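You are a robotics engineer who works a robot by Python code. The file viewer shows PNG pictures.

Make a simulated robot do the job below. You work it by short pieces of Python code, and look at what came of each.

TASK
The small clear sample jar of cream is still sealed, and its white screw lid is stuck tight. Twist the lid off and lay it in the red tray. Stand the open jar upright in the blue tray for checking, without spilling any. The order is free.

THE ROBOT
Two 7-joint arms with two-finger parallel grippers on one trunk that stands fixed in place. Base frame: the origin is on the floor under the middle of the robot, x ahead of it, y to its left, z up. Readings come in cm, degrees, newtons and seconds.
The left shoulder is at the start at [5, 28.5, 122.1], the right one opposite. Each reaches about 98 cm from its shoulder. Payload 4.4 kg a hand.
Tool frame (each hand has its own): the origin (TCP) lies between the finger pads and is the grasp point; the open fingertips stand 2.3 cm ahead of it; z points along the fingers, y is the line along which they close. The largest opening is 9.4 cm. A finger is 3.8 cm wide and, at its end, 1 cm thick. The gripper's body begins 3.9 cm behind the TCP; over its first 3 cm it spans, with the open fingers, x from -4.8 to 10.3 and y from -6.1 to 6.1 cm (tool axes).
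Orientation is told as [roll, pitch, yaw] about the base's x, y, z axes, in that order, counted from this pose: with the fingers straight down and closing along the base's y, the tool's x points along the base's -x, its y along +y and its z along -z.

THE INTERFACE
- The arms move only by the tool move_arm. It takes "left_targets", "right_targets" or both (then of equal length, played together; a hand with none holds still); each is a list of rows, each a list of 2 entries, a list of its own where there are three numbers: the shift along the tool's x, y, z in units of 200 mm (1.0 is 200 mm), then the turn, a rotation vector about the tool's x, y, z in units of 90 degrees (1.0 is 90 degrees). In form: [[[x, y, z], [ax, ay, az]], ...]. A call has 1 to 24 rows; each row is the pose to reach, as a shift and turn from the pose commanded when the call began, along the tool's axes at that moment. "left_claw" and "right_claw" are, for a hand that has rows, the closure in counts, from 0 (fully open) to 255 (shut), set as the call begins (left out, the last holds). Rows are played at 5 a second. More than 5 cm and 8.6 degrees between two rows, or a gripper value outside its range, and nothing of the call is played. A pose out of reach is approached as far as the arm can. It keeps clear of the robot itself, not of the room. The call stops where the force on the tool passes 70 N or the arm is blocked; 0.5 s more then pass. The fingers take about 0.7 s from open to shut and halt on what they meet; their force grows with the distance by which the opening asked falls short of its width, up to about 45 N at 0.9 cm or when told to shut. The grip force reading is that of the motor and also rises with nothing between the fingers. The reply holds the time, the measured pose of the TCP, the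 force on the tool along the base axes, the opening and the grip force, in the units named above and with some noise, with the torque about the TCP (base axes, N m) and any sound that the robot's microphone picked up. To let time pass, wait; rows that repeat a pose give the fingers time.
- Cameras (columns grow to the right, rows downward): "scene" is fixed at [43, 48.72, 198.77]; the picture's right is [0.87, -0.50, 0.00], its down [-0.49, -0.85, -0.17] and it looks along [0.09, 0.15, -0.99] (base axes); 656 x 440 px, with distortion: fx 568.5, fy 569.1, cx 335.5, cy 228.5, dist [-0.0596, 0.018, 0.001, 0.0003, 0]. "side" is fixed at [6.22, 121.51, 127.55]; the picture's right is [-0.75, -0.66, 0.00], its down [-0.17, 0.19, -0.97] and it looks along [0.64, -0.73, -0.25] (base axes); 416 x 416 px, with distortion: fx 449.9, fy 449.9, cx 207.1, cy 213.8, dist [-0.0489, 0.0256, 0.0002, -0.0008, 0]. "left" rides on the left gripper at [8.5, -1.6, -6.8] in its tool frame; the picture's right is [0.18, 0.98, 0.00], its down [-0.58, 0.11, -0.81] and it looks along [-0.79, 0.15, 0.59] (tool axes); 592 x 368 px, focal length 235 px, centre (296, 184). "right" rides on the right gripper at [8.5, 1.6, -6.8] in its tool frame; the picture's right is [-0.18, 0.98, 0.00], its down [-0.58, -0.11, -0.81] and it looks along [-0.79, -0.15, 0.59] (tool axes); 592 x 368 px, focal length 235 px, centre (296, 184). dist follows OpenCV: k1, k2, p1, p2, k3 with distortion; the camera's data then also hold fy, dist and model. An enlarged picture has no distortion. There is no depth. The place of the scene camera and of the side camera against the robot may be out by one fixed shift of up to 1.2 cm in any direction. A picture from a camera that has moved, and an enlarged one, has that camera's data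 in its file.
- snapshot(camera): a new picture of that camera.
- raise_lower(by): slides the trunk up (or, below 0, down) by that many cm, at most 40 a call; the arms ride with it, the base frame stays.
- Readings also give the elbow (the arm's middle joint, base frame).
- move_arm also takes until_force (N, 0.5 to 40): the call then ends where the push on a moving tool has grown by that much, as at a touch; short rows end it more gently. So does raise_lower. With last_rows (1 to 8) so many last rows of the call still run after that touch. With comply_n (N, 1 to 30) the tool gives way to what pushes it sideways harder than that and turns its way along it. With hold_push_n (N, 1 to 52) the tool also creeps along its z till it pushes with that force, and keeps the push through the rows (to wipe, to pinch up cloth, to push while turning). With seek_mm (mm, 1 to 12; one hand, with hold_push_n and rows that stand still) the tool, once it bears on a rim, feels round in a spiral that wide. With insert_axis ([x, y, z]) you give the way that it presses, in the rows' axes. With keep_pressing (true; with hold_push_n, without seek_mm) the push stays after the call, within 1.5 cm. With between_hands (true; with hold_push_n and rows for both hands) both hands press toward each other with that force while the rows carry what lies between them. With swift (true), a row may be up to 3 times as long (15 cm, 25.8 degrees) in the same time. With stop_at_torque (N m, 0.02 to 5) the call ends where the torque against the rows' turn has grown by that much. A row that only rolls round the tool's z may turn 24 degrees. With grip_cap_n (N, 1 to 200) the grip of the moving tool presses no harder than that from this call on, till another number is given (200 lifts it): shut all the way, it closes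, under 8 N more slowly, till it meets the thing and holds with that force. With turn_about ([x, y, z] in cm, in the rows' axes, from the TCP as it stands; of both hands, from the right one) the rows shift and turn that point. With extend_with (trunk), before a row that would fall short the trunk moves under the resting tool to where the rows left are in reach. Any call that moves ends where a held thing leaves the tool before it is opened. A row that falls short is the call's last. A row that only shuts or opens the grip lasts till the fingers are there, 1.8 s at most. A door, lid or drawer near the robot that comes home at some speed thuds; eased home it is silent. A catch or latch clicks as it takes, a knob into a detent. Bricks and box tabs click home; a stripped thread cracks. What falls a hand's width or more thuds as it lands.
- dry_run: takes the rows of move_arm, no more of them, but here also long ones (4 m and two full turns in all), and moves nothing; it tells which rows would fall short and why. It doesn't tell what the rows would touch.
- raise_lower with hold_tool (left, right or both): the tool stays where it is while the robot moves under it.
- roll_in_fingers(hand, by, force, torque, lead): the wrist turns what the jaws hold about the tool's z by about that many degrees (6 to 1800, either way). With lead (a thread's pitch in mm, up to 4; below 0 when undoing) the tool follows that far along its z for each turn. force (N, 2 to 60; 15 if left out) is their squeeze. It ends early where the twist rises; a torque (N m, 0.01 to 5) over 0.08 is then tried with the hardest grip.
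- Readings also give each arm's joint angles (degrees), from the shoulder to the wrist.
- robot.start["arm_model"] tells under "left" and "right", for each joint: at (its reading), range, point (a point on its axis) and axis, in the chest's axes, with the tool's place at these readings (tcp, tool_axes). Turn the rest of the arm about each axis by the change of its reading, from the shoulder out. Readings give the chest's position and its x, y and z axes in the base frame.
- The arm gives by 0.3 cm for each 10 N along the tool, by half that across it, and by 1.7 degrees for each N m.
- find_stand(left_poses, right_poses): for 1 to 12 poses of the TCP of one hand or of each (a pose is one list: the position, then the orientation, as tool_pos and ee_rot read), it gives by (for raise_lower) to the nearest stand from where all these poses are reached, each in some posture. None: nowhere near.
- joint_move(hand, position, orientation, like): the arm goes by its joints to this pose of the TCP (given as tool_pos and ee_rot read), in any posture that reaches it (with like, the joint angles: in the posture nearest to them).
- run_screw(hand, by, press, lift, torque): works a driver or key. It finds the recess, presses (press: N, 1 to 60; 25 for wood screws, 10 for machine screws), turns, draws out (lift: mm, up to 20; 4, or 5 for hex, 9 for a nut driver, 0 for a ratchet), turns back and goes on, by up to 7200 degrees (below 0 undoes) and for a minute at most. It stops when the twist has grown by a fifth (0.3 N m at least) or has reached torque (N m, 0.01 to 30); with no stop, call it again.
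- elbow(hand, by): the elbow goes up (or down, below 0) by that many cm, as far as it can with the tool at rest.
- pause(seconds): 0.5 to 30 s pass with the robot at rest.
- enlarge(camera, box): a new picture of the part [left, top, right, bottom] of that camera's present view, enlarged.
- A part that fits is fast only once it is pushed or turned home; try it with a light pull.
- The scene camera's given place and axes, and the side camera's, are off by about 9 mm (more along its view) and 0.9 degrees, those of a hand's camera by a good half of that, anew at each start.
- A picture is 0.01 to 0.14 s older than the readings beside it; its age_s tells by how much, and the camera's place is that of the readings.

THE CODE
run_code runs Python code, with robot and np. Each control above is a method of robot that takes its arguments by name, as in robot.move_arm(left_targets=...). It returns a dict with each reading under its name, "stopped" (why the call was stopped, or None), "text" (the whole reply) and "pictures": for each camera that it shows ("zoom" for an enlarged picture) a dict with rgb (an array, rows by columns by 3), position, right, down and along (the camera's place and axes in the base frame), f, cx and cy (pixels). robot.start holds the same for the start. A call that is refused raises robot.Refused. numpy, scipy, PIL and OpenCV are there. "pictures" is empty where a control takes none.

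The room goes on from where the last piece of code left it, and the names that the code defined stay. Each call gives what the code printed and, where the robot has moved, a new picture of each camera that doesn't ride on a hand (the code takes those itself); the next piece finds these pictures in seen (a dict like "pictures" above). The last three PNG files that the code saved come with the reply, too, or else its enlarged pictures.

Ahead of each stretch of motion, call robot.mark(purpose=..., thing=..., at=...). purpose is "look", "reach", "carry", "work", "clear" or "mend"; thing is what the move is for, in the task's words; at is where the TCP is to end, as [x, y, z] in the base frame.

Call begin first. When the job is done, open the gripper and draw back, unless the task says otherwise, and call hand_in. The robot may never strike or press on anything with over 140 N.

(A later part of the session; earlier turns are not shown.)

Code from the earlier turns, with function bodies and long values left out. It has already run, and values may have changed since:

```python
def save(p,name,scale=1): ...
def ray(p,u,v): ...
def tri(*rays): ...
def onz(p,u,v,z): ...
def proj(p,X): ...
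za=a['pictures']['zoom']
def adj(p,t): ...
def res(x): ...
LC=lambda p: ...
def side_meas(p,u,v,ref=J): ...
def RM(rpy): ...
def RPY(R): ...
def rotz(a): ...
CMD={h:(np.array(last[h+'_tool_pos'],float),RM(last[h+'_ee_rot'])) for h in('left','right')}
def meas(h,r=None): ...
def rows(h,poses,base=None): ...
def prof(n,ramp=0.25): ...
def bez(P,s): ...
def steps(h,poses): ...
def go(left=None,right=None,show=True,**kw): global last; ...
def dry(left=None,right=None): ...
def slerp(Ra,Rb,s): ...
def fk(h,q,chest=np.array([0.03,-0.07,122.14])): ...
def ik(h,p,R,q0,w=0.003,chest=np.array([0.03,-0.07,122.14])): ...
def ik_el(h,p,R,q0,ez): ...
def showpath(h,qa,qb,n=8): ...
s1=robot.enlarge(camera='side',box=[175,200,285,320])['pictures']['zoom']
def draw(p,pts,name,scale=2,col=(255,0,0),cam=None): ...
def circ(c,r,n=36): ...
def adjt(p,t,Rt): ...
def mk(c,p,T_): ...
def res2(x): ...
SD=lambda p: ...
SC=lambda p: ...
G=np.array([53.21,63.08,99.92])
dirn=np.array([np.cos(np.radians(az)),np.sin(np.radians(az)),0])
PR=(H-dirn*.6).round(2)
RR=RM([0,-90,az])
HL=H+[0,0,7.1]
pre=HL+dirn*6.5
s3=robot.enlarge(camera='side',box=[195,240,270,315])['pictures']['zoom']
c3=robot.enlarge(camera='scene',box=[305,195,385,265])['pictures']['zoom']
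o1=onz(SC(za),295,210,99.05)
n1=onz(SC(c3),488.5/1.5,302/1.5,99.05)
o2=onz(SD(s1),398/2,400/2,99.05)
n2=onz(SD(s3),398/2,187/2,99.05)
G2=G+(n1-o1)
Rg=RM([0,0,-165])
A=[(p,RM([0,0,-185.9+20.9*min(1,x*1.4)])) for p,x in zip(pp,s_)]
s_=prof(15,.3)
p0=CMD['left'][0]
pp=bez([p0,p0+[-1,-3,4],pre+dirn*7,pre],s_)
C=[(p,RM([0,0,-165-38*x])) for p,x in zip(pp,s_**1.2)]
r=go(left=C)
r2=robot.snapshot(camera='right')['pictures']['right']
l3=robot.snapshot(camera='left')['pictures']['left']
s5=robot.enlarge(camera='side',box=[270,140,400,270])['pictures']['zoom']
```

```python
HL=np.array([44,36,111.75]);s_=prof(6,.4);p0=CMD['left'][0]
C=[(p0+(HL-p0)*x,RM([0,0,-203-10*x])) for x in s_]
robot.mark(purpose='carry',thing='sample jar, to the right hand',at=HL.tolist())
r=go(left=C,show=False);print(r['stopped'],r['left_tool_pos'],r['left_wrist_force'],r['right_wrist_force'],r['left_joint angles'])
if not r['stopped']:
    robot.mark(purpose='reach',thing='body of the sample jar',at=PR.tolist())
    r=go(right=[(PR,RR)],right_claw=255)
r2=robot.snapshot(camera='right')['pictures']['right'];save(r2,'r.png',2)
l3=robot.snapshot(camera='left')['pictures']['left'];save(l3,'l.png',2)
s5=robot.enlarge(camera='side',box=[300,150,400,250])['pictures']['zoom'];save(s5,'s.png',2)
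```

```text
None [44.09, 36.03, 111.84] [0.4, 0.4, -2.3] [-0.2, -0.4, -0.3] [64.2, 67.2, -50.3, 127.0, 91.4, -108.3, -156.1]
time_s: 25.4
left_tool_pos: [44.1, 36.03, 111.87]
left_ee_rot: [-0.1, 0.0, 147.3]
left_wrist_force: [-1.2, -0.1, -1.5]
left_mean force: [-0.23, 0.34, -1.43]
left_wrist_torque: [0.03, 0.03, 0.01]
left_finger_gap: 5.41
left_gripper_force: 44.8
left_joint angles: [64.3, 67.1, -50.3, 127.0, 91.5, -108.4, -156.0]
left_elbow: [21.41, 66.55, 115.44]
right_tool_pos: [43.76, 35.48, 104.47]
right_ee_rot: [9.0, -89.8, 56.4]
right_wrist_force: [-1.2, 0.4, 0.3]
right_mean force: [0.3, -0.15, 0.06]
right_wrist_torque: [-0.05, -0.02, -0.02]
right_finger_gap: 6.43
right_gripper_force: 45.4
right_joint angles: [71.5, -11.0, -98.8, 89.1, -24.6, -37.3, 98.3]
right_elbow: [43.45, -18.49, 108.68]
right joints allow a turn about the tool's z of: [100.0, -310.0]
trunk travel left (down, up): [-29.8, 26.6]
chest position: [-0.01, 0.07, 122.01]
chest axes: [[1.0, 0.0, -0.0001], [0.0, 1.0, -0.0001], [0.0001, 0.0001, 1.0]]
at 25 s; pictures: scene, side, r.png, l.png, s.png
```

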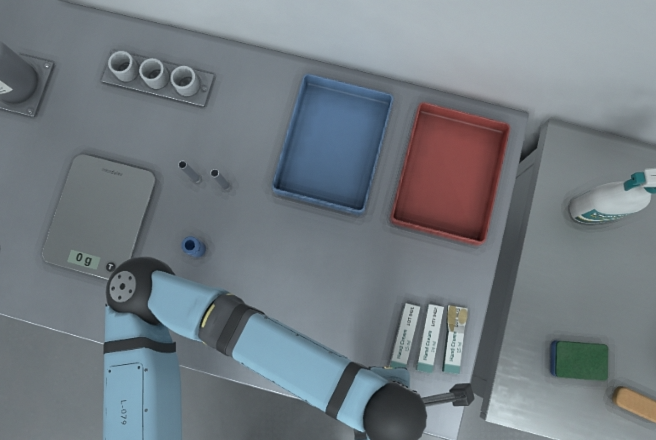

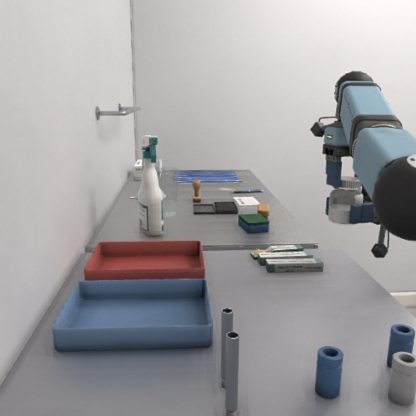

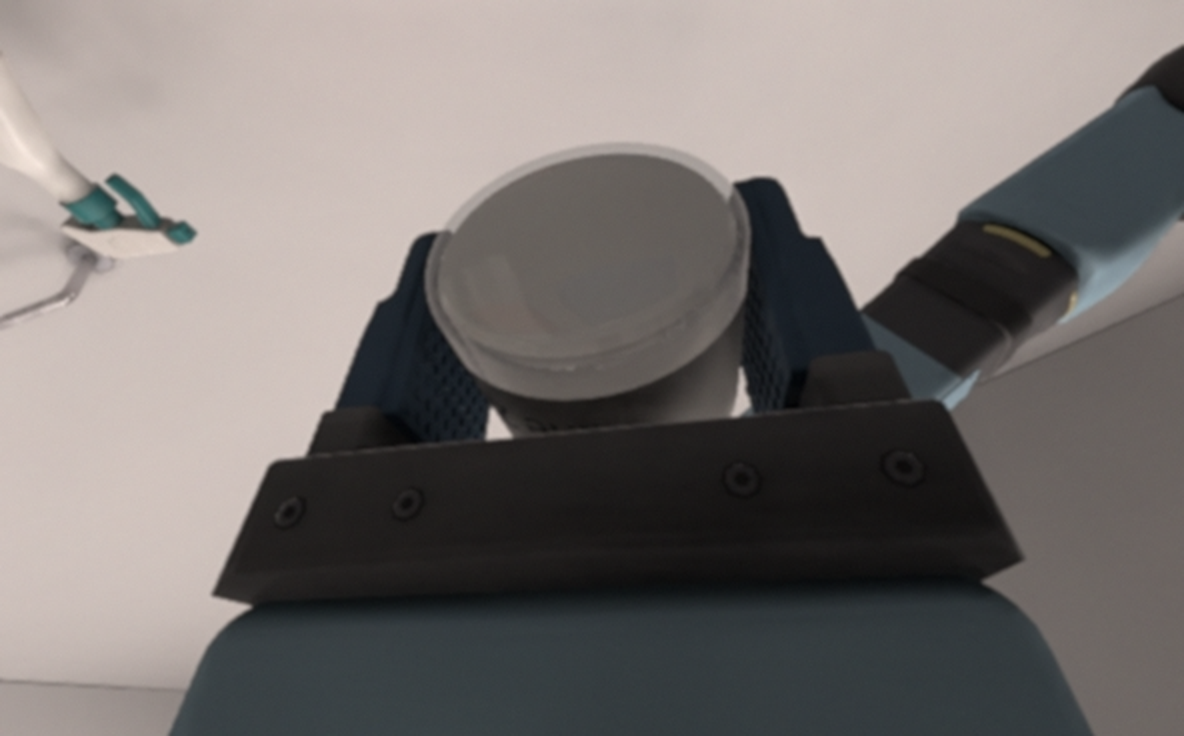

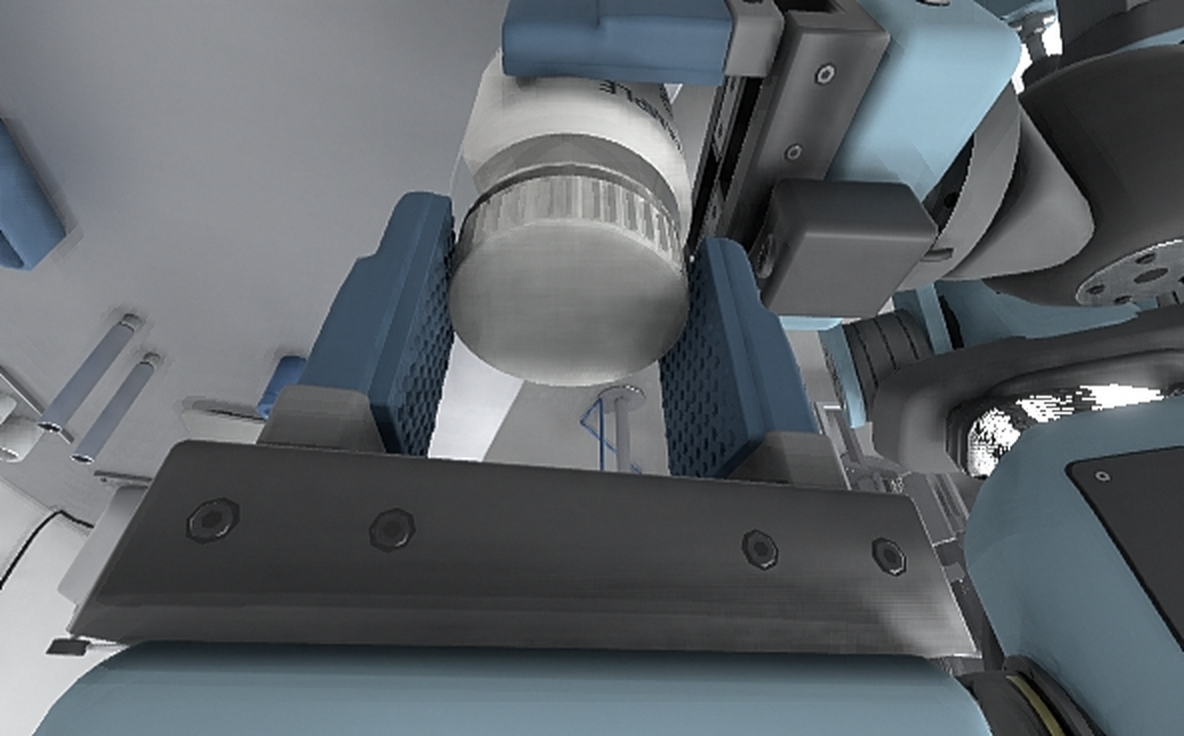

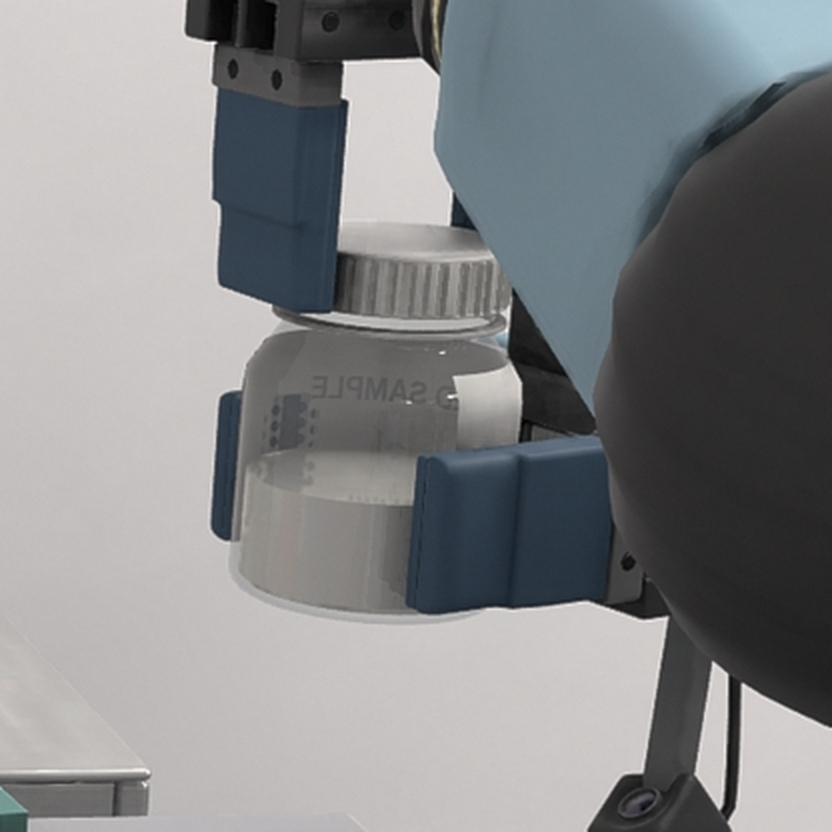

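```python
robot.mark(purpose='work',thing='white screw lid, twisting it off',at=HL.tolist())
yaw=-213
r=go(left=[(HL+[0,0,.3*a_/360],RM([0,0,yaw+a_])) for a_ in(1.5,4,7,11,15,20,26,33,40)],stop_at_torque=3.5)
r2=robot.snapshot(camera='right')['pictures']['right'];save(r2,'r.png',2)
l3=robot.snapshot(camera='left')['pictures']['left'];save(l3,'l.png',2)
s5=robot.enlarge(camera='side',box=[300,150,400,250])['pictures']['zoom'];save(s5,'s.png',2)
```

```text
time_s: 27.6
left_tool_pos: [44.14, 36.01, 111.85]
left_ee_rot: [0.1, 0.0, -172.8]
left_wrist_force: [-1.9, 1.0, 0.3]
left_wrist_torque: [0.02, -0.08, -0.04]
left_finger_gap: 5.41
left_gripper_force: 44.4
left_joint angles: [64.7, 67.4, -50.9, 127.0, 91.6, -108.0, -116.2]
left_elbow: [21.57, 66.71, 115.88]
right_tool_pos: [43.73, 35.49, 104.46]
right_ee_rot: [43.7, -89.6, 21.6]
right_wrist_force: [0.9, -1.2, -0.2]
right_wrist_torque: [0.01, 0.12, 0.09]
right_finger_gap: 6.43
right_gripper_force: 44.6
right_joint angles: [71.5, -11.0, -98.7, 89.1, -24.4, -37.2, 98.3]
right_elbow: [43.45, -18.49, 108.68]
left joints allow a turn about the tool's z of: [50.0, -280.0]
trunk travel left (down, up): [-29.8, 26.6]
chest position: [-0.01, 0.07, 122.04]
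chest axes: [[1.0, 0.0, -0.0001], [0.0, 1.0, -0.0001], [0.0001, 0.0001, 1.0]]
at 28 s; pictures: scene, side, r.png, l.png, s.png
```

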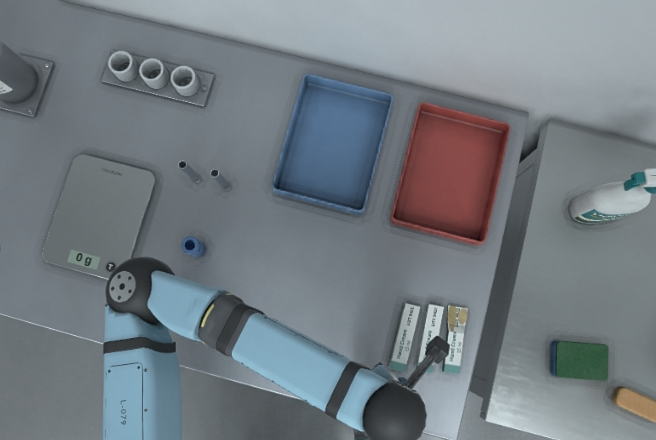

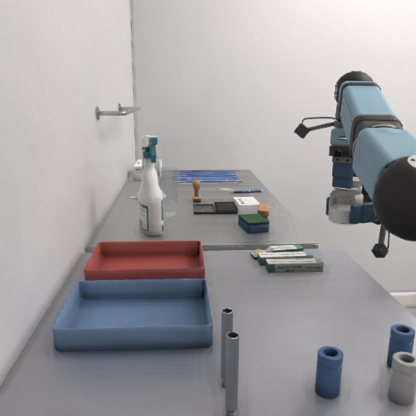

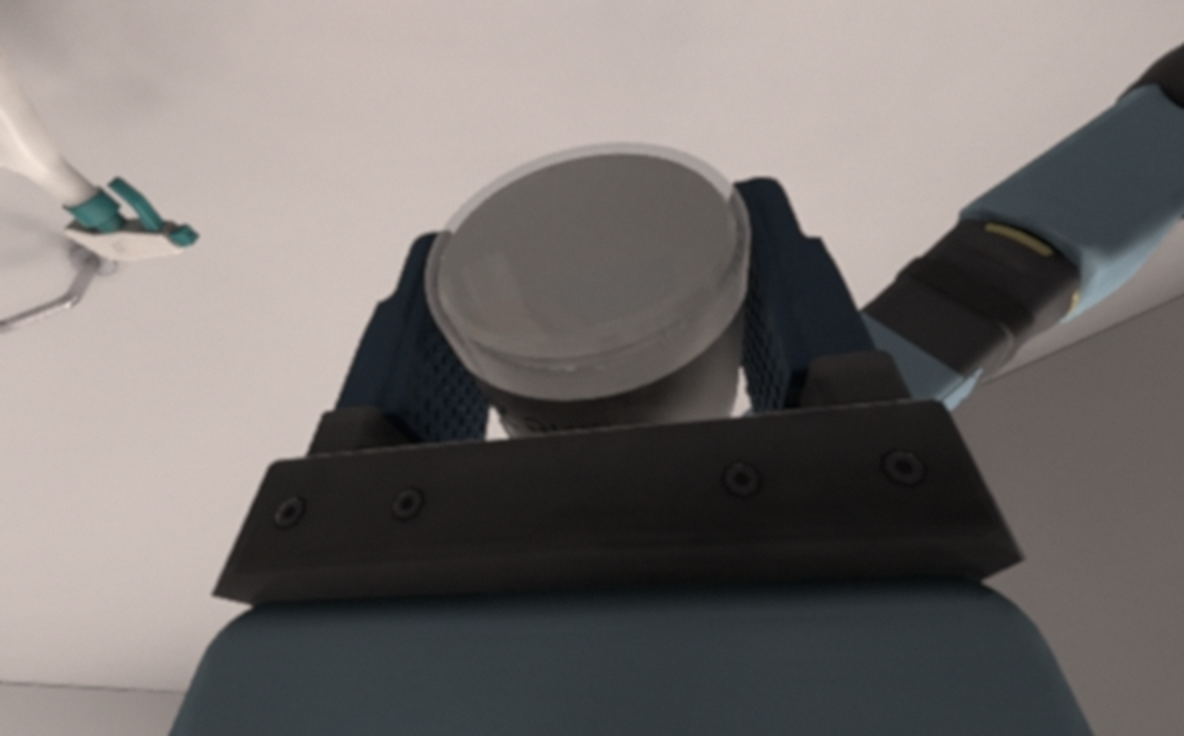

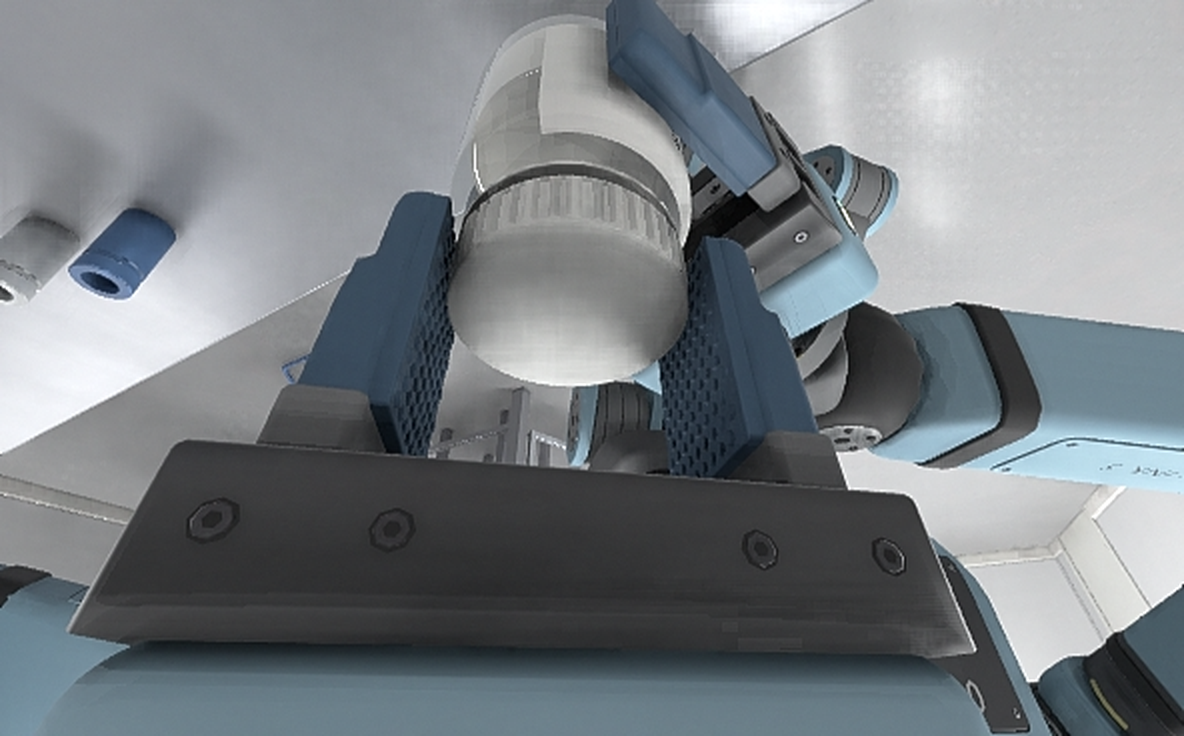

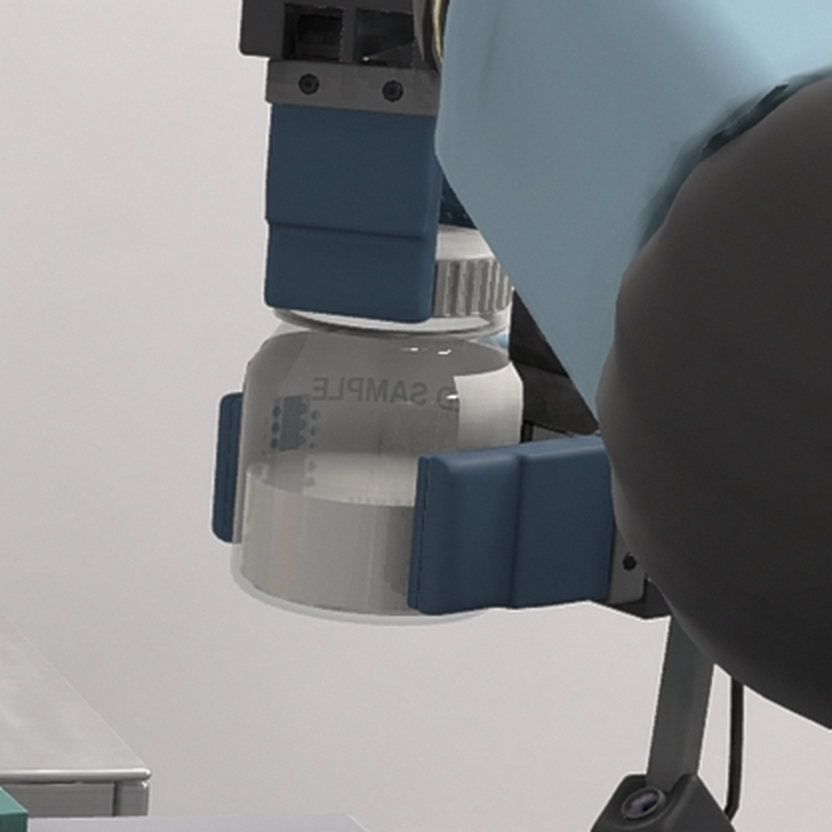

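```python
s_=prof(20,.15)
ang=40+275*s_
TW=[(HL+[0,0,.35*a_/360],RM([0,0,yaw+a_])) for a_ in ang]
print(steps('left',TW));d=dry(left=TW)
if 'every row' in d['text']:
    robot.mark(purpose='work',thing='white screw lid, twisting it off',at=TW[-1][0].round(2).tolist())
    r=go(left=TW,stop_at_torque=1.0)
    r2=robot.snapshot(camera='right')['pictures']['right']
    l3=robot.snapshot(camera='left')['pictures']['left'];save(l3,'l.png',2)
    s5=robot.enlarge(camera='side',box=[300,150,400,250])['pictures']['zoom'];save(s5,'s.png',2)
```

```text
[1.000e-02 1.539e+01]
every row is in reach
time_s: 31.8
left_tool_pos: [44.1, 35.93, 112.17]
left_ee_rot: [0.2, 0.1, 102.0]
left_wrist_force: [-1.5, 0.3, 1.0]
left_wrist_torque: [0.01, 0.03, 0.0]
left_finger_gap: 5.41
left_gripper_force: 45.0
left_joint angles: [67.5, 67.8, -53.1, 126.7, 93.1, -107.6, 158.8]
left_elbow: [21.32, 66.59, 115.93]
right_tool_pos: [43.72, 35.49, 104.46]
right_ee_rot: [30.9, -89.7, 34.3]
right_wrist_force: [1.3, -0.2, -0.1]
right_wrist_torque: [0.0, 0.12, 0.0]
right_finger_gap: 6.43
right_gripper_force: 44.9
right_joint angles: [71.9, -11.0, -98.6, 89.3, -23.9, -37.5, 98.1]
right_elbow: [43.63, -18.44, 108.58]
left joints allow a turn about the tool's z of: [330.0, -10.0]
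trunk travel left (down, up): [-29.8, 26.6]
chest position: [0.02, 0.12, 121.63]
chest axes: [[1.0, 0.0, 0.0], [0.0, 1.0, -0.0001], [0.0, 0.0001, 1.0]]
at 32 s; pictures: scene, side, l.png, s.png
```

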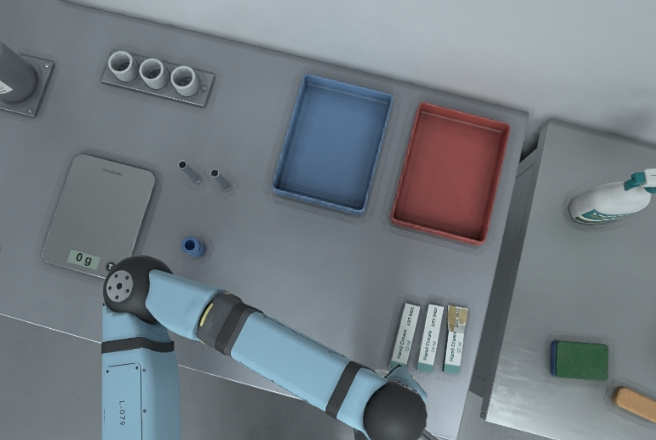

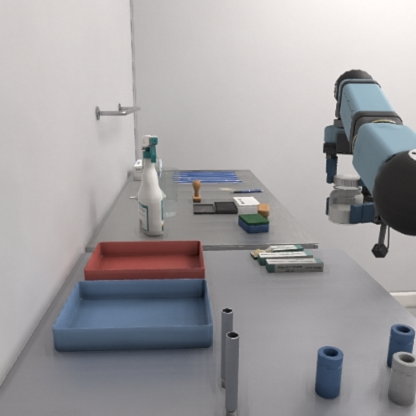

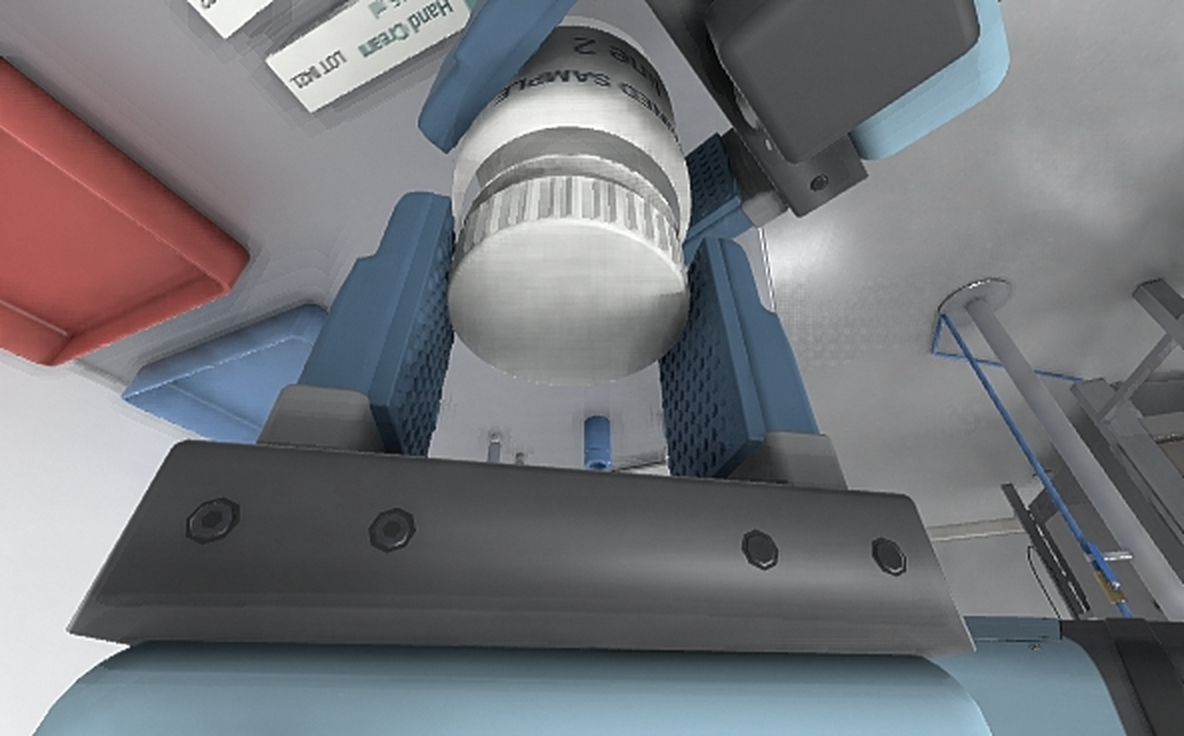

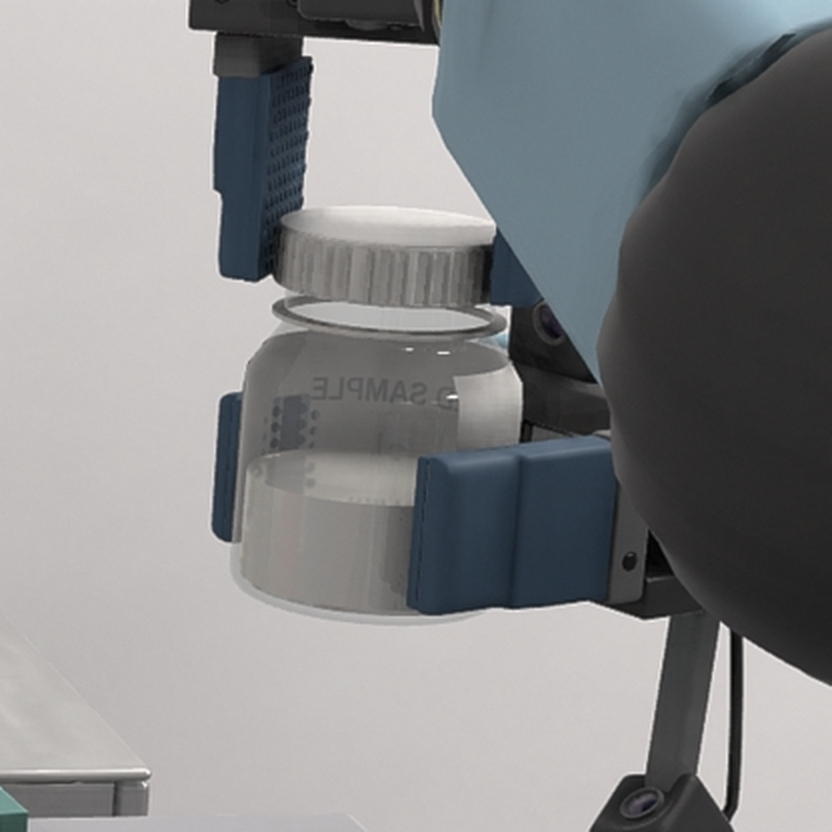

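```python
p0,Rc=CMD['left']
robot.mark(purpose='work',thing='white screw lid, lifting it off',at=(p0+[0,0,2.2]).round(2).tolist())
r=go(left=[(p0+[0,0,z],Rc) for z in(.15,.35,.6,.9,1.3,1.75,2.2)],until_force=5)
l3=robot.snapshot(camera='left')['pictures']['left'];save(l3,'l.png',2)
s5=robot.enlarge(camera='side',box=[300,150,400,250])['pictures']['zoom'];save(s5,'s.png',2)
```

```text
time_s: 33.7
left_tool_pos: [44.15, 35.95, 114.36]
left_ee_rot: [0.2, 0.1, 101.9]
left_wrist_force: [0.1, -0.6, 0.2]
left_wrist_torque: [0.01, -0.02, -0.04]
left_finger_gap: 5.41
left_gripper_force: 45.5
left_joint angles: [72.8, 68.0, -56.1, 126.2, 95.7, -108.1, 159.2]
left_elbow: [21.85, 66.73, 117.98]
right_tool_pos: [43.7, 35.49, 104.45]
right_ee_rot: [12.8, -89.8, 52.6]
right_wrist_force: [-0.6, -0.5, 0.3]
right_wrist_torque: [-0.01, 0.02, -0.02]
right_finger_gap: 6.43
right_gripper_force: 44.9
right_joint angles: [71.4, -11.0, -98.8, 89.1, -24.6, -37.3, 98.2]
right_elbow: [43.61, -18.43, 108.49]
left joints allow a turn about the tool's z of: [330.0, -10.0]
trunk travel left (down, up): [-29.8, 26.6]
chest position: [-0.05, -0.03, 122.05]
chest axes: [[1.0, 0.0, -0.0001], [0.0, 1.0, -0.0001], [0.0001, 0.0001, 1.0]]
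at 34 s; pictures: scene, side, l.png, s.png
```

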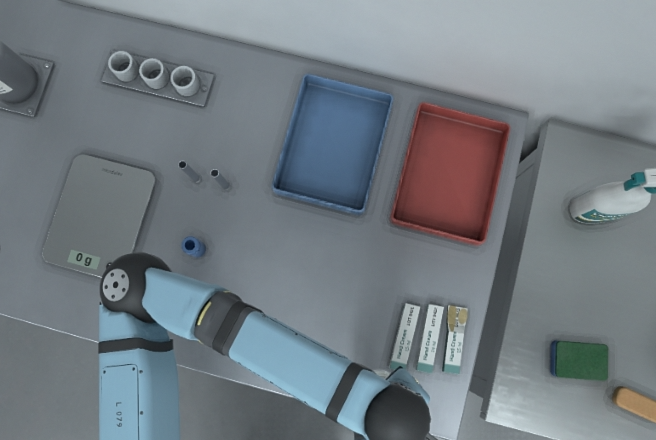

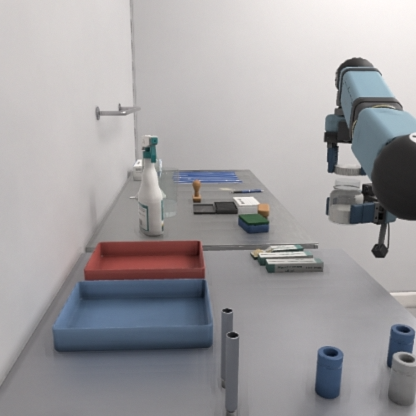

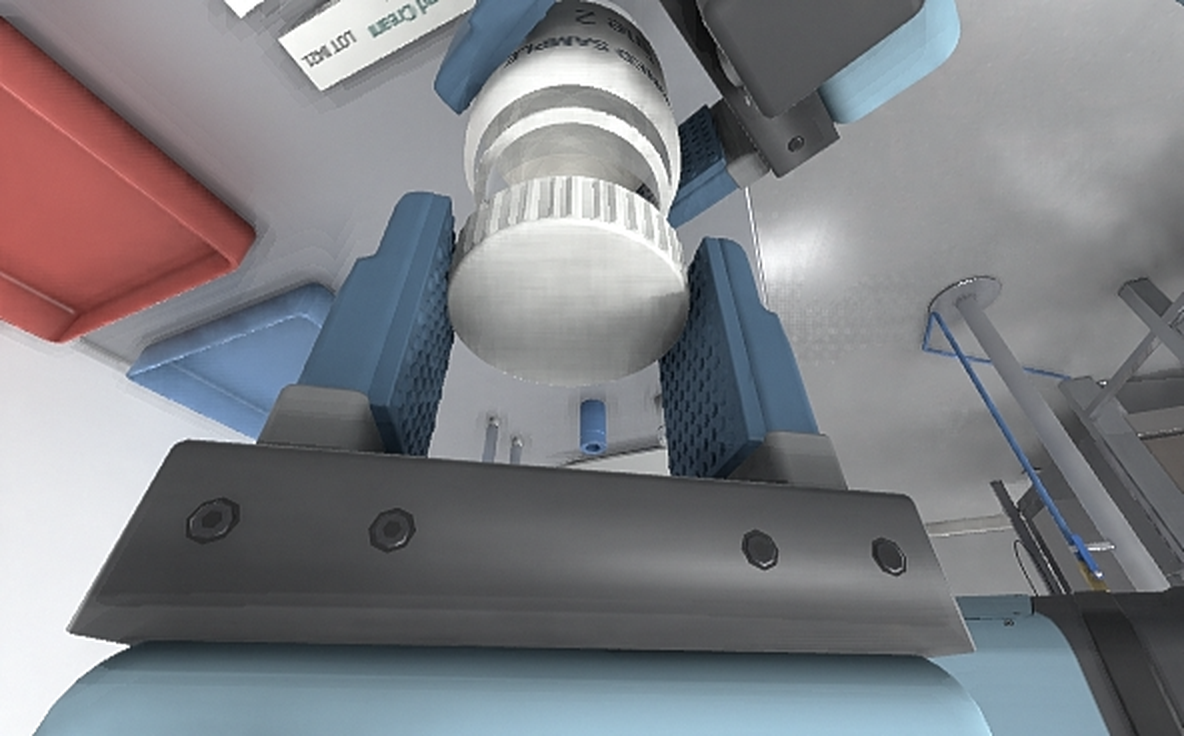

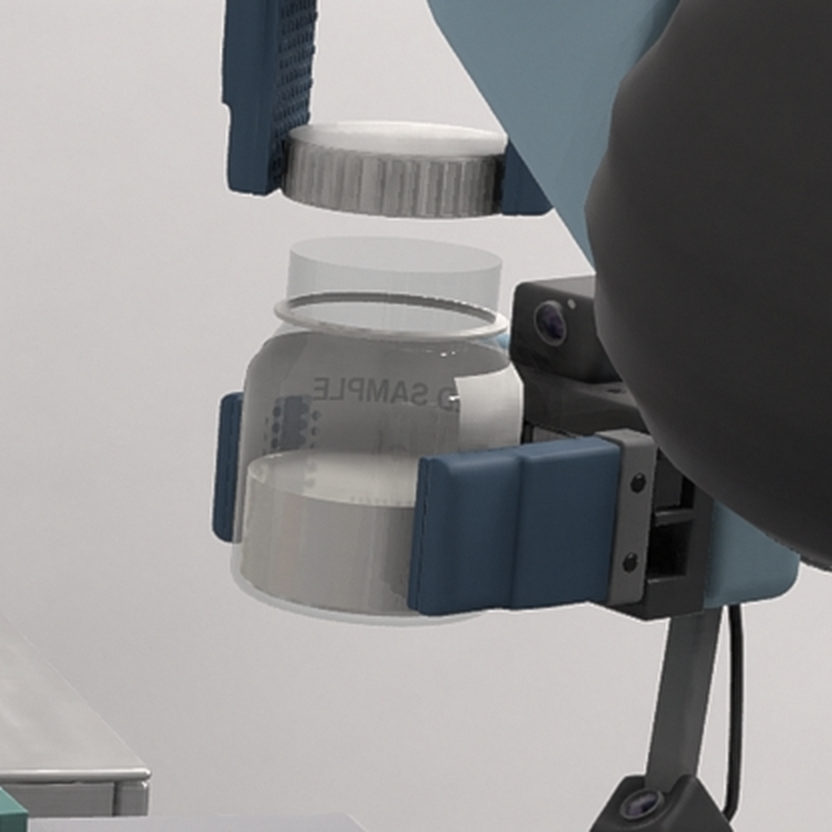

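```python
p0,Rc=CMD['left'];RT=np.array([73.3,59.2,92.6])
s_=prof(17,.3)
pp=bez([p0,p0+[12,10,1.5],RT+[-2,-1.5,20],RT+[0,0,10],RT+[0,0,1.3]],s_)
C=[(p,RM([0,0,102-20*x])) for p,x in zip(pp,s_)]
print(steps('left',C));print(pp.round(1)[::2]);d=dry(left=C+[(RT-[0,0,.5],C[-1][1])])
if 'every row' in d['text']:
    robot.mark(purpose='carry',thing='white screw lid, into the red tray',at=RT.tolist())
    r=go(left=C,show=False);print(r['stopped'],r['left_tool_pos'],r['left_finger_gap'],r['left_joint angles'])
    if not r['stopped']:
        p0,Rc=CMD['left']
        r=go(left=[(p0-[0,0,z],Rc) for z in np.arange(1,11)*.22],until_force=2.5)
    l3=robot.snapshot(camera='left')['pictures']['left'];save(l3,'l.png',2)
```

```text
[3.65 1.5 ]
[[ 44.4  36.4 114.3]
 [ 47.6  39.  114.5]
 [ 52.9  43.3 114.4]
 [ 58.6  47.8 113.4]
 [ 64.1  52.1 111.3]
 [ 69.   55.9 107.5]
 [ 72.3  58.4 101.7]
 [ 73.2  59.2  96.1]
 [ 73.3  59.2  93.9]]
every row is in reach
None [73.46, 59.15, 94.06] 5.41 [68.7, 46.6, -63.9, 50.4, 72.3, -88.7, 82.9]
time_s: 39.8
left_tool_pos: [73.32, 59.21, 92.84]
left_ee_rot: [0.1, -0.1, 82.3]
left_wrist_force: [-0.3, -0.5, 0.7]
left_wrist_torque: [0.0, 0.03, 0.02]
left_finger_gap: 5.41
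left_gripper_force: 44.6
left_joint angles: [67.8, 46.2, -63.7, 49.8, 72.0, -87.7, 82.6]
left_elbow: [33.16, 57.79, 111.16]
right_tool_pos: [43.69, 35.48, 104.47]
right_ee_rot: [13.5, -89.7, 51.9]
right_wrist_force: [-0.7, -0.9, -0.5]
right_wrist_torque: [0.01, -0.01, -0.03]
right_finger_gap: 6.43
right_gripper_force: 44.1
right_joint angles: [71.5, -11.0, -98.7, 89.2, -24.4, -37.4, 98.1]
right_elbow: [43.51, -18.43, 108.74]
left joints allow a turn about the tool's z of: [250.0, -90.0]
trunk travel left (down, up): [-29.9, 26.5]
chest position: [0.03, -0.03, 121.97]
chest axes: [[1.0, 0.0, 0.0], [0.0, 1.0, 0.0], [0.0, 0.0, 1.0]]
stopped in row 8 (left hand): the force on the tool changed by as much as was asked; the commanded pose now lies on the row's line, as far along as the tool got
at 40 s; pictures: scene, side, l.png
```

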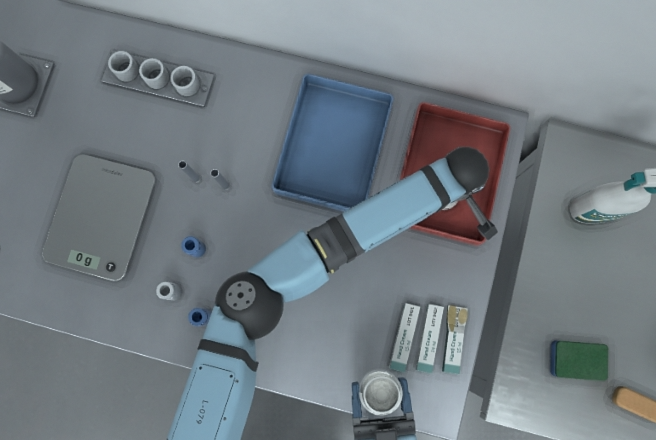

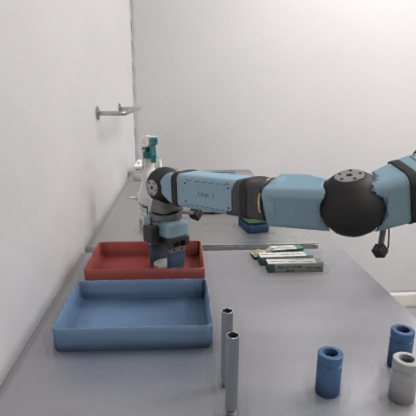

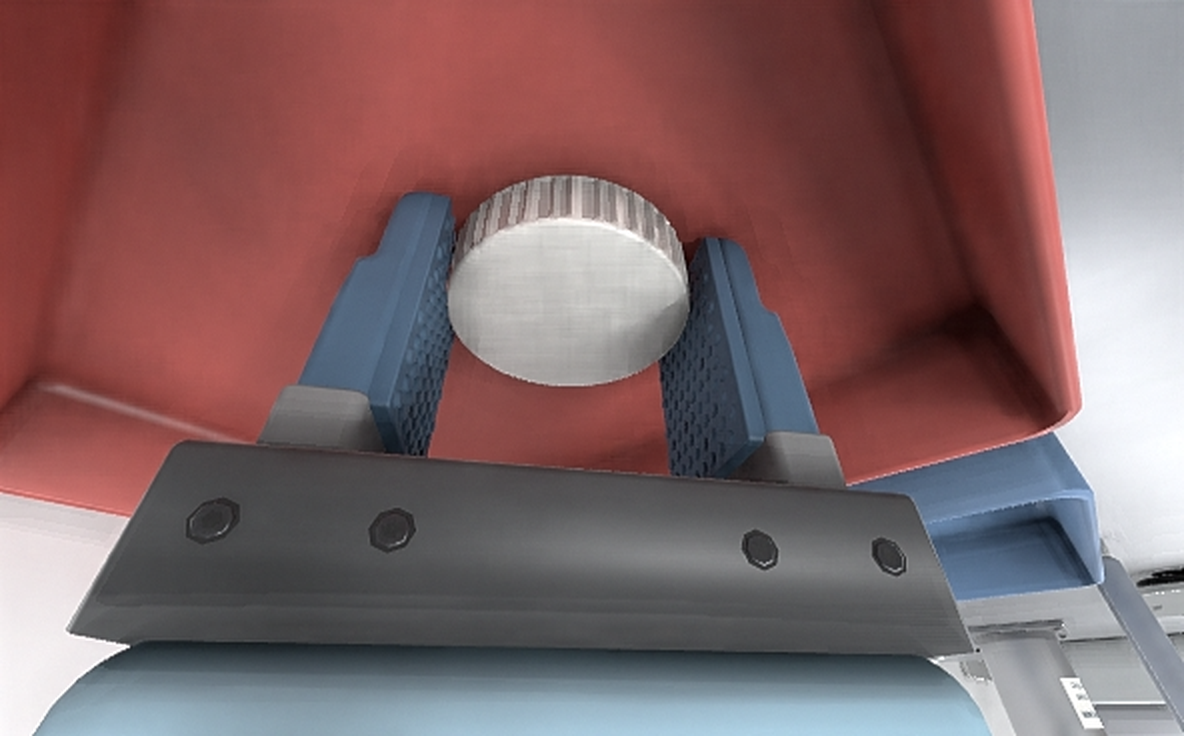

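```python
s6=robot.enlarge(camera='side',box=[305,160,385,240])['pictures']['zoom']
c6=robot.enlarge(camera='scene',box=[335,355,430,438])['pictures']['zoom']
Jc=np.array([44.1,36.0,0])
draw(c6,circ(Jc+[0,0,110.8],2.52),'c.png',cam=SC(c6),scale=1.5)
draw(s5,circ(Jc+[0,0,110.8],2.52)+circ(Jc+[0,0,109.1],2.77)+circ(Jc+[0,0,102.05],3.2),'s.png',cam=SD(s5))
```

```text
at 40 s; pictures: c.png, s.png
```

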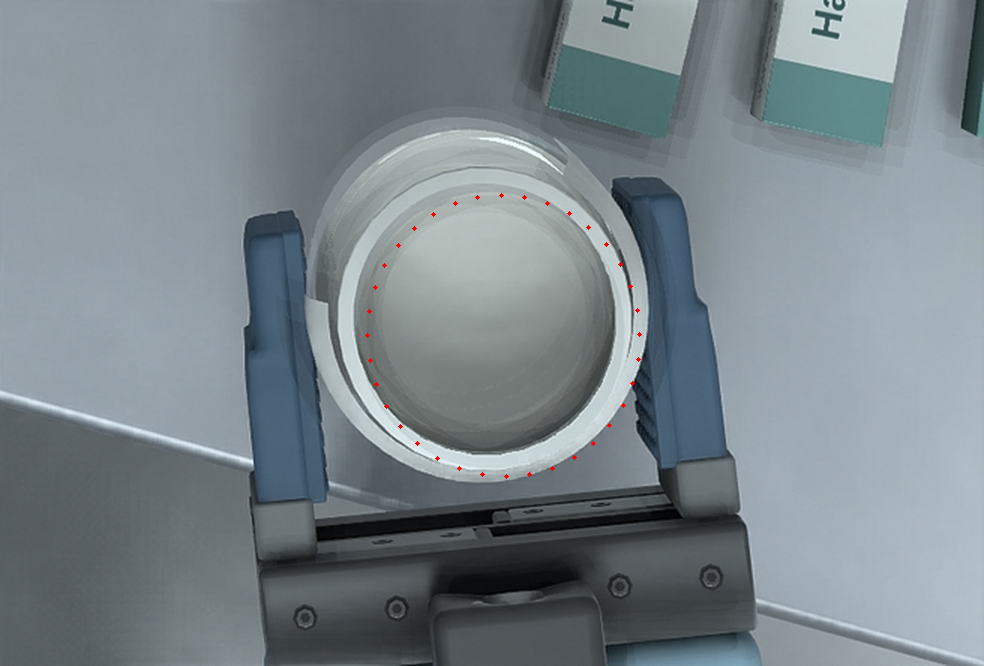

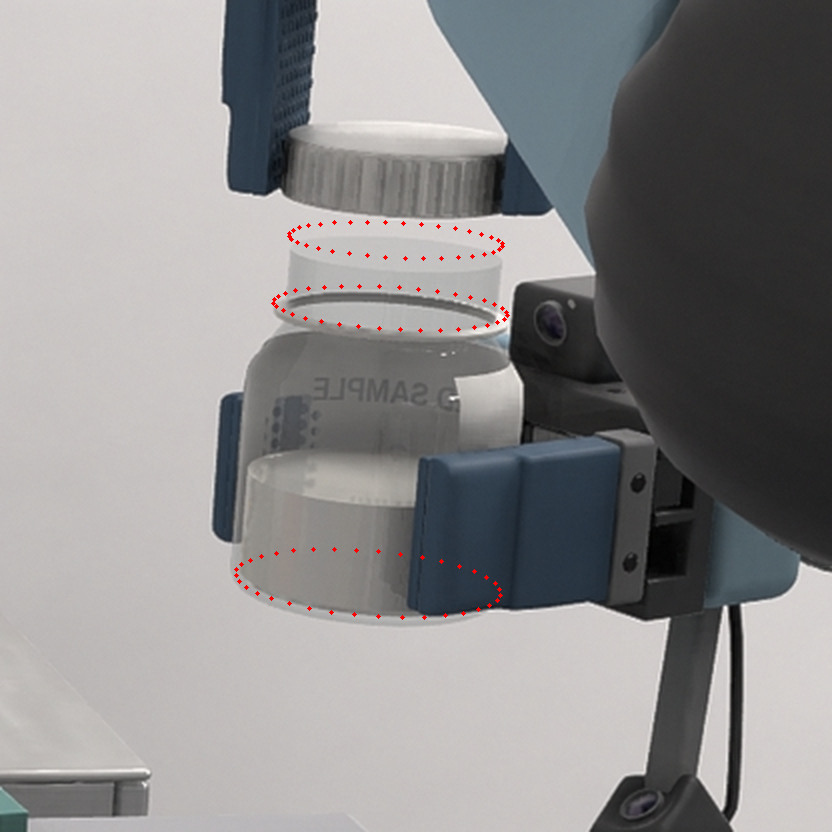

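```python
Rs=RM([0.2,0.1,101.9]);ps=np.array([44.15,35.95,114.36])
for y in(-3.7,-2.7,2.7):
    print(y,[(proj(SD(s5),ps+Rs@[x,y,2.3])*2).round(0) for x in(-1.9,1.9)])
p0,Rc=CMD['left']
robot.mark(purpose='clear',thing='white screw lid in the red tray',at=p0.round(2).tolist())
r=go(left=[(p0,Rc)],left_claw=55,show=False);print(r['left_finger_gap'],r['left_wrist_force'])
NK=np.array([44.1,36.0,111.62]);pre2=NK+[0,0,2.6]
s_=prof(17,.3)
pp=bez([p0,p0+[0,0,12],p0+[-3,-2,23],pre2+[6,5,6],pre2+[0,0,3],pre2],s_)
C=[(p,RM([0,0,82.3-17.3*x])) for p,x in zip(pp,s_)]
print(steps('left',C));print(pp.round(1));d=dry(left=C+[(NK,C[-1][1])])
if 'every row' in d['text']:
    robot.mark(purpose='reach',thing='neck of the open jar',at=NK.tolist())
    r=go(left=C)
    l3=robot.snapshot(camera='left')['pictures']['left'];save(l3,'l.png',2)
    s7=robot.enlarge(camera='side',box=[300,150,400,250])['pictures']['zoom'];save(s7,'s.png',2)
```

```text
-3.7 [array([227., 187.]), array([267., 166.])]
-2.7 [array([267., 191.]), array([307., 169.])]
2.7 [array([495., 209.]), array([528., 186.])]
7.31 [0.2, -0.1, 0.2]
[3.88 1.3 ]
[[ 73.3  59.2  93.4]
 [ 73.3  59.2  95.2]
 [ 73.   59.   97.9]
 [ 72.4  58.5 101.2]
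 [ 71.   57.5 104.6]
 [ 69.2  56.1 107.7]
 [ 66.9  54.3 110.3]
 [ 64.3  52.2 112.4]
 [ 61.6  50.1 114. ]
 [ 58.7  47.8 115.3]
 [ 55.8  45.4 116.3]
 [ 52.8  43.  116.9]
 [ 49.8  40.6 117. ]
 [ 47.1  38.5 116.8]
 [ 45.2  36.9 116. ]
 [ 44.2  36.1 114.8]
 [ 44.1  36.  114.2]]
every row is in reach
time_s: 44.3
left_tool_pos: [43.96, 36.09, 114.22]
left_ee_rot: [-0.1, 0.1, 64.9]
left_wrist_force: [1.1, -0.4, -0.6]
left_wrist_torque: [0.01, -0.01, 0.02]
left_finger_gap: 7.31
left_gripper_force: 0.0
left_joint angles: [75.5, 69.1, -59.6, 126.3, 95.9, -106.5, 121.5]
left_elbow: [21.33, 67.15, 118.87]
right_tool_pos: [43.7, 35.47, 104.47]
right_ee_rot: [15.6, -89.8, 49.7]
right_wrist_force: [0.2, -1.0, 0.6]
right_wrist_torque: [-0.01, 0.0, 0.0]
right_finger_gap: 6.43
right_gripper_force: 45.6
right_joint angles: [71.5, -11.0, -98.7, 89.2, -24.4, -37.4, 98.1]
right_elbow: [43.6, -18.67, 108.45]
left joints allow a turn about the tool's z of: [290.0, -50.0]
trunk travel left (down, up): [-29.9, 26.5]
chest position: [0.04, -0.04, 121.97]
chest axes: [[1.0, 0.0, -0.0001], [0.0, 1.0, 0.0001], [0.0001, -0.0001, 1.0]]
at 44 s; pictures: scene, side, l.png, s.png
```

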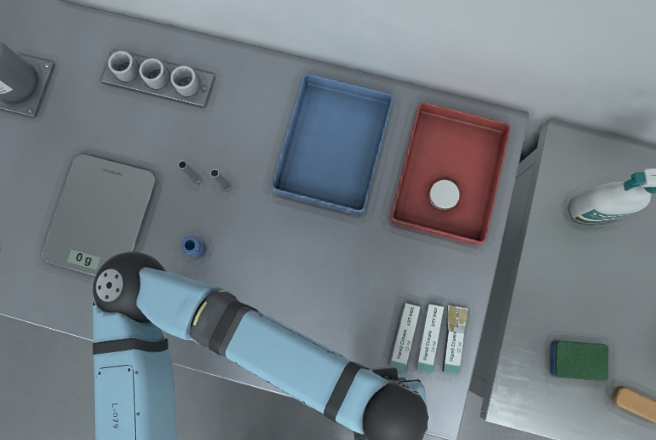

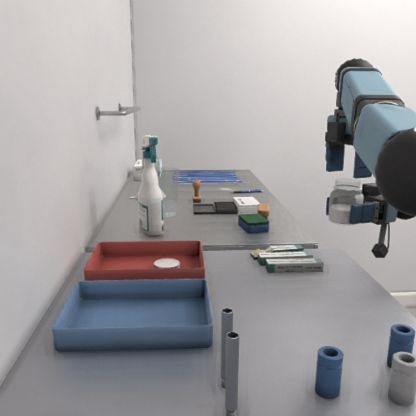

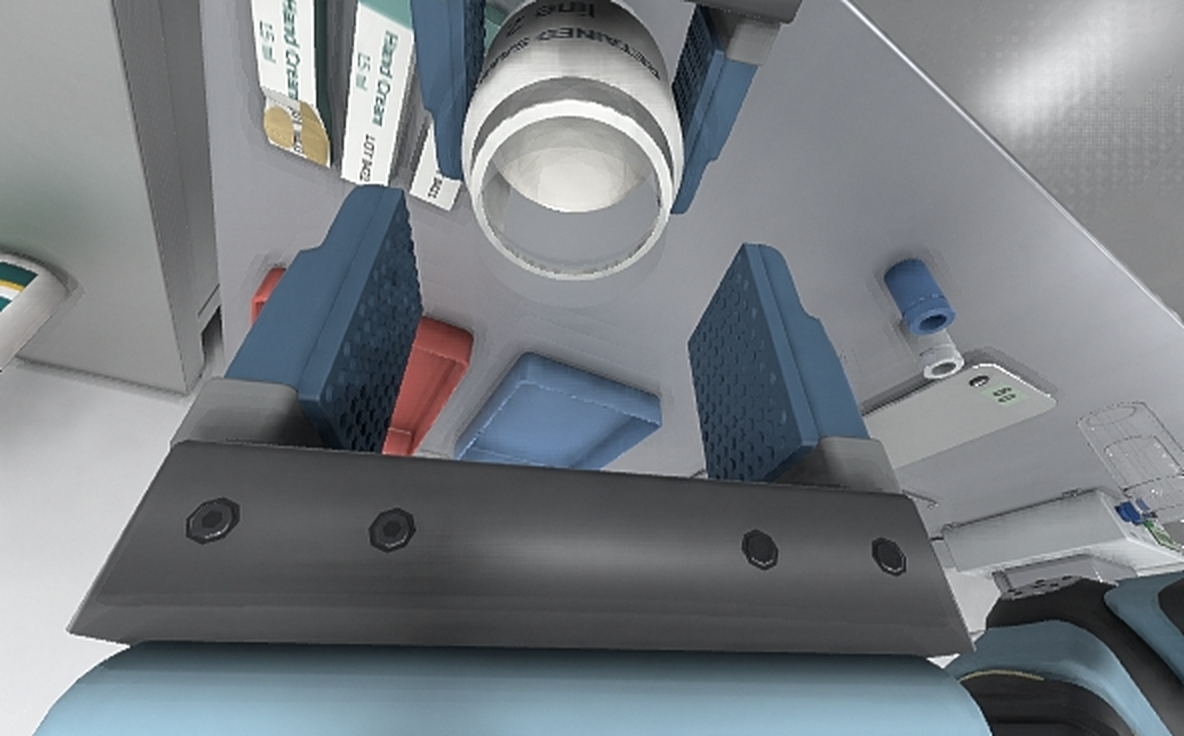

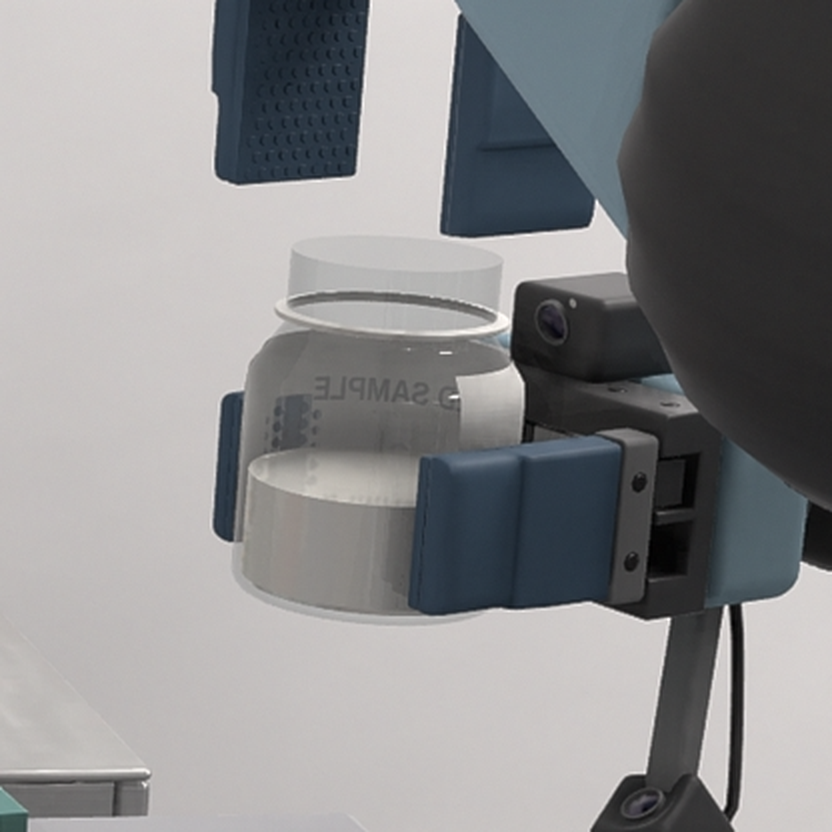

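```python
NK=np.array([44.12,35.98,111.55]);p0,Rc=CMD['left']
robot.mark(purpose='reach',thing='neck of the open jar',at=NK.tolist())
r=go(left=[(p0+(NK-p0)*x,Rc) for x in prof(4,.4)],show=False);print(r['stopped'],r['left_tool_pos'],r['left_wrist_force'])
if not r['stopped']:
    r=go(left=[(NK,Rc)],left_claw=255)
l3=robot.snapshot(camera='left')['pictures']['left'];save(l3,'l.png',2)
s7=robot.enlarge(camera='side',box=[310,160,385,235])['pictures']['zoom'];save(s7,'s.png',2)
```

```text
None [44.1, 36.09, 111.57] [0.0, -0.2, 1.1]
time_s: 46.6
left_tool_pos: [44.14, 36.11, 111.55]
left_ee_rot: [0.0, 0.2, 64.8]
left_wrist_force: [1.2, -0.7, 0.1]
left_mean force: [0.39, -0.31, 0.08]
left_wrist_torque: [-0.05, 0.01, -0.03]
left_finger_gap: 4.94
left_gripper_force: 44.6
left_joint angles: [72.6, 69.8, -60.8, 127.0, 93.1, -103.6, 120.8]
left_elbow: [20.85, 67.33, 117.62]
right_tool_pos: [43.7, 35.49, 104.46]
right_ee_rot: [3.1, -89.8, 62.3]
right_wrist_force: [-0.1, 0.4, 0.0]
right_mean force: [-0.08, 0.35, 0.23]
right_wrist_torque: [0.01, 0.01, 0.03]
right_finger_gap: 6.43
right_gripper_force: 45.1
right_joint angles: [71.5, -11.0, -98.7, 89.2, -24.4, -37.4, 98.0]
right_elbow: [43.74, -18.6, 108.72]
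left joints allow a turn about the tool's z of: [290.0, -50.0]
trunk travel left (down, up): [-29.9, 26.5]
chest position: [0.04, -0.02, 121.97]
chest axes: [[1.0, 0.0, -0.0001], [0.0, 1.0, -0.0001], [0.0001, 0.0001, 1.0]]
at 47 s; pictures: scene, side, l.png, s.png
```

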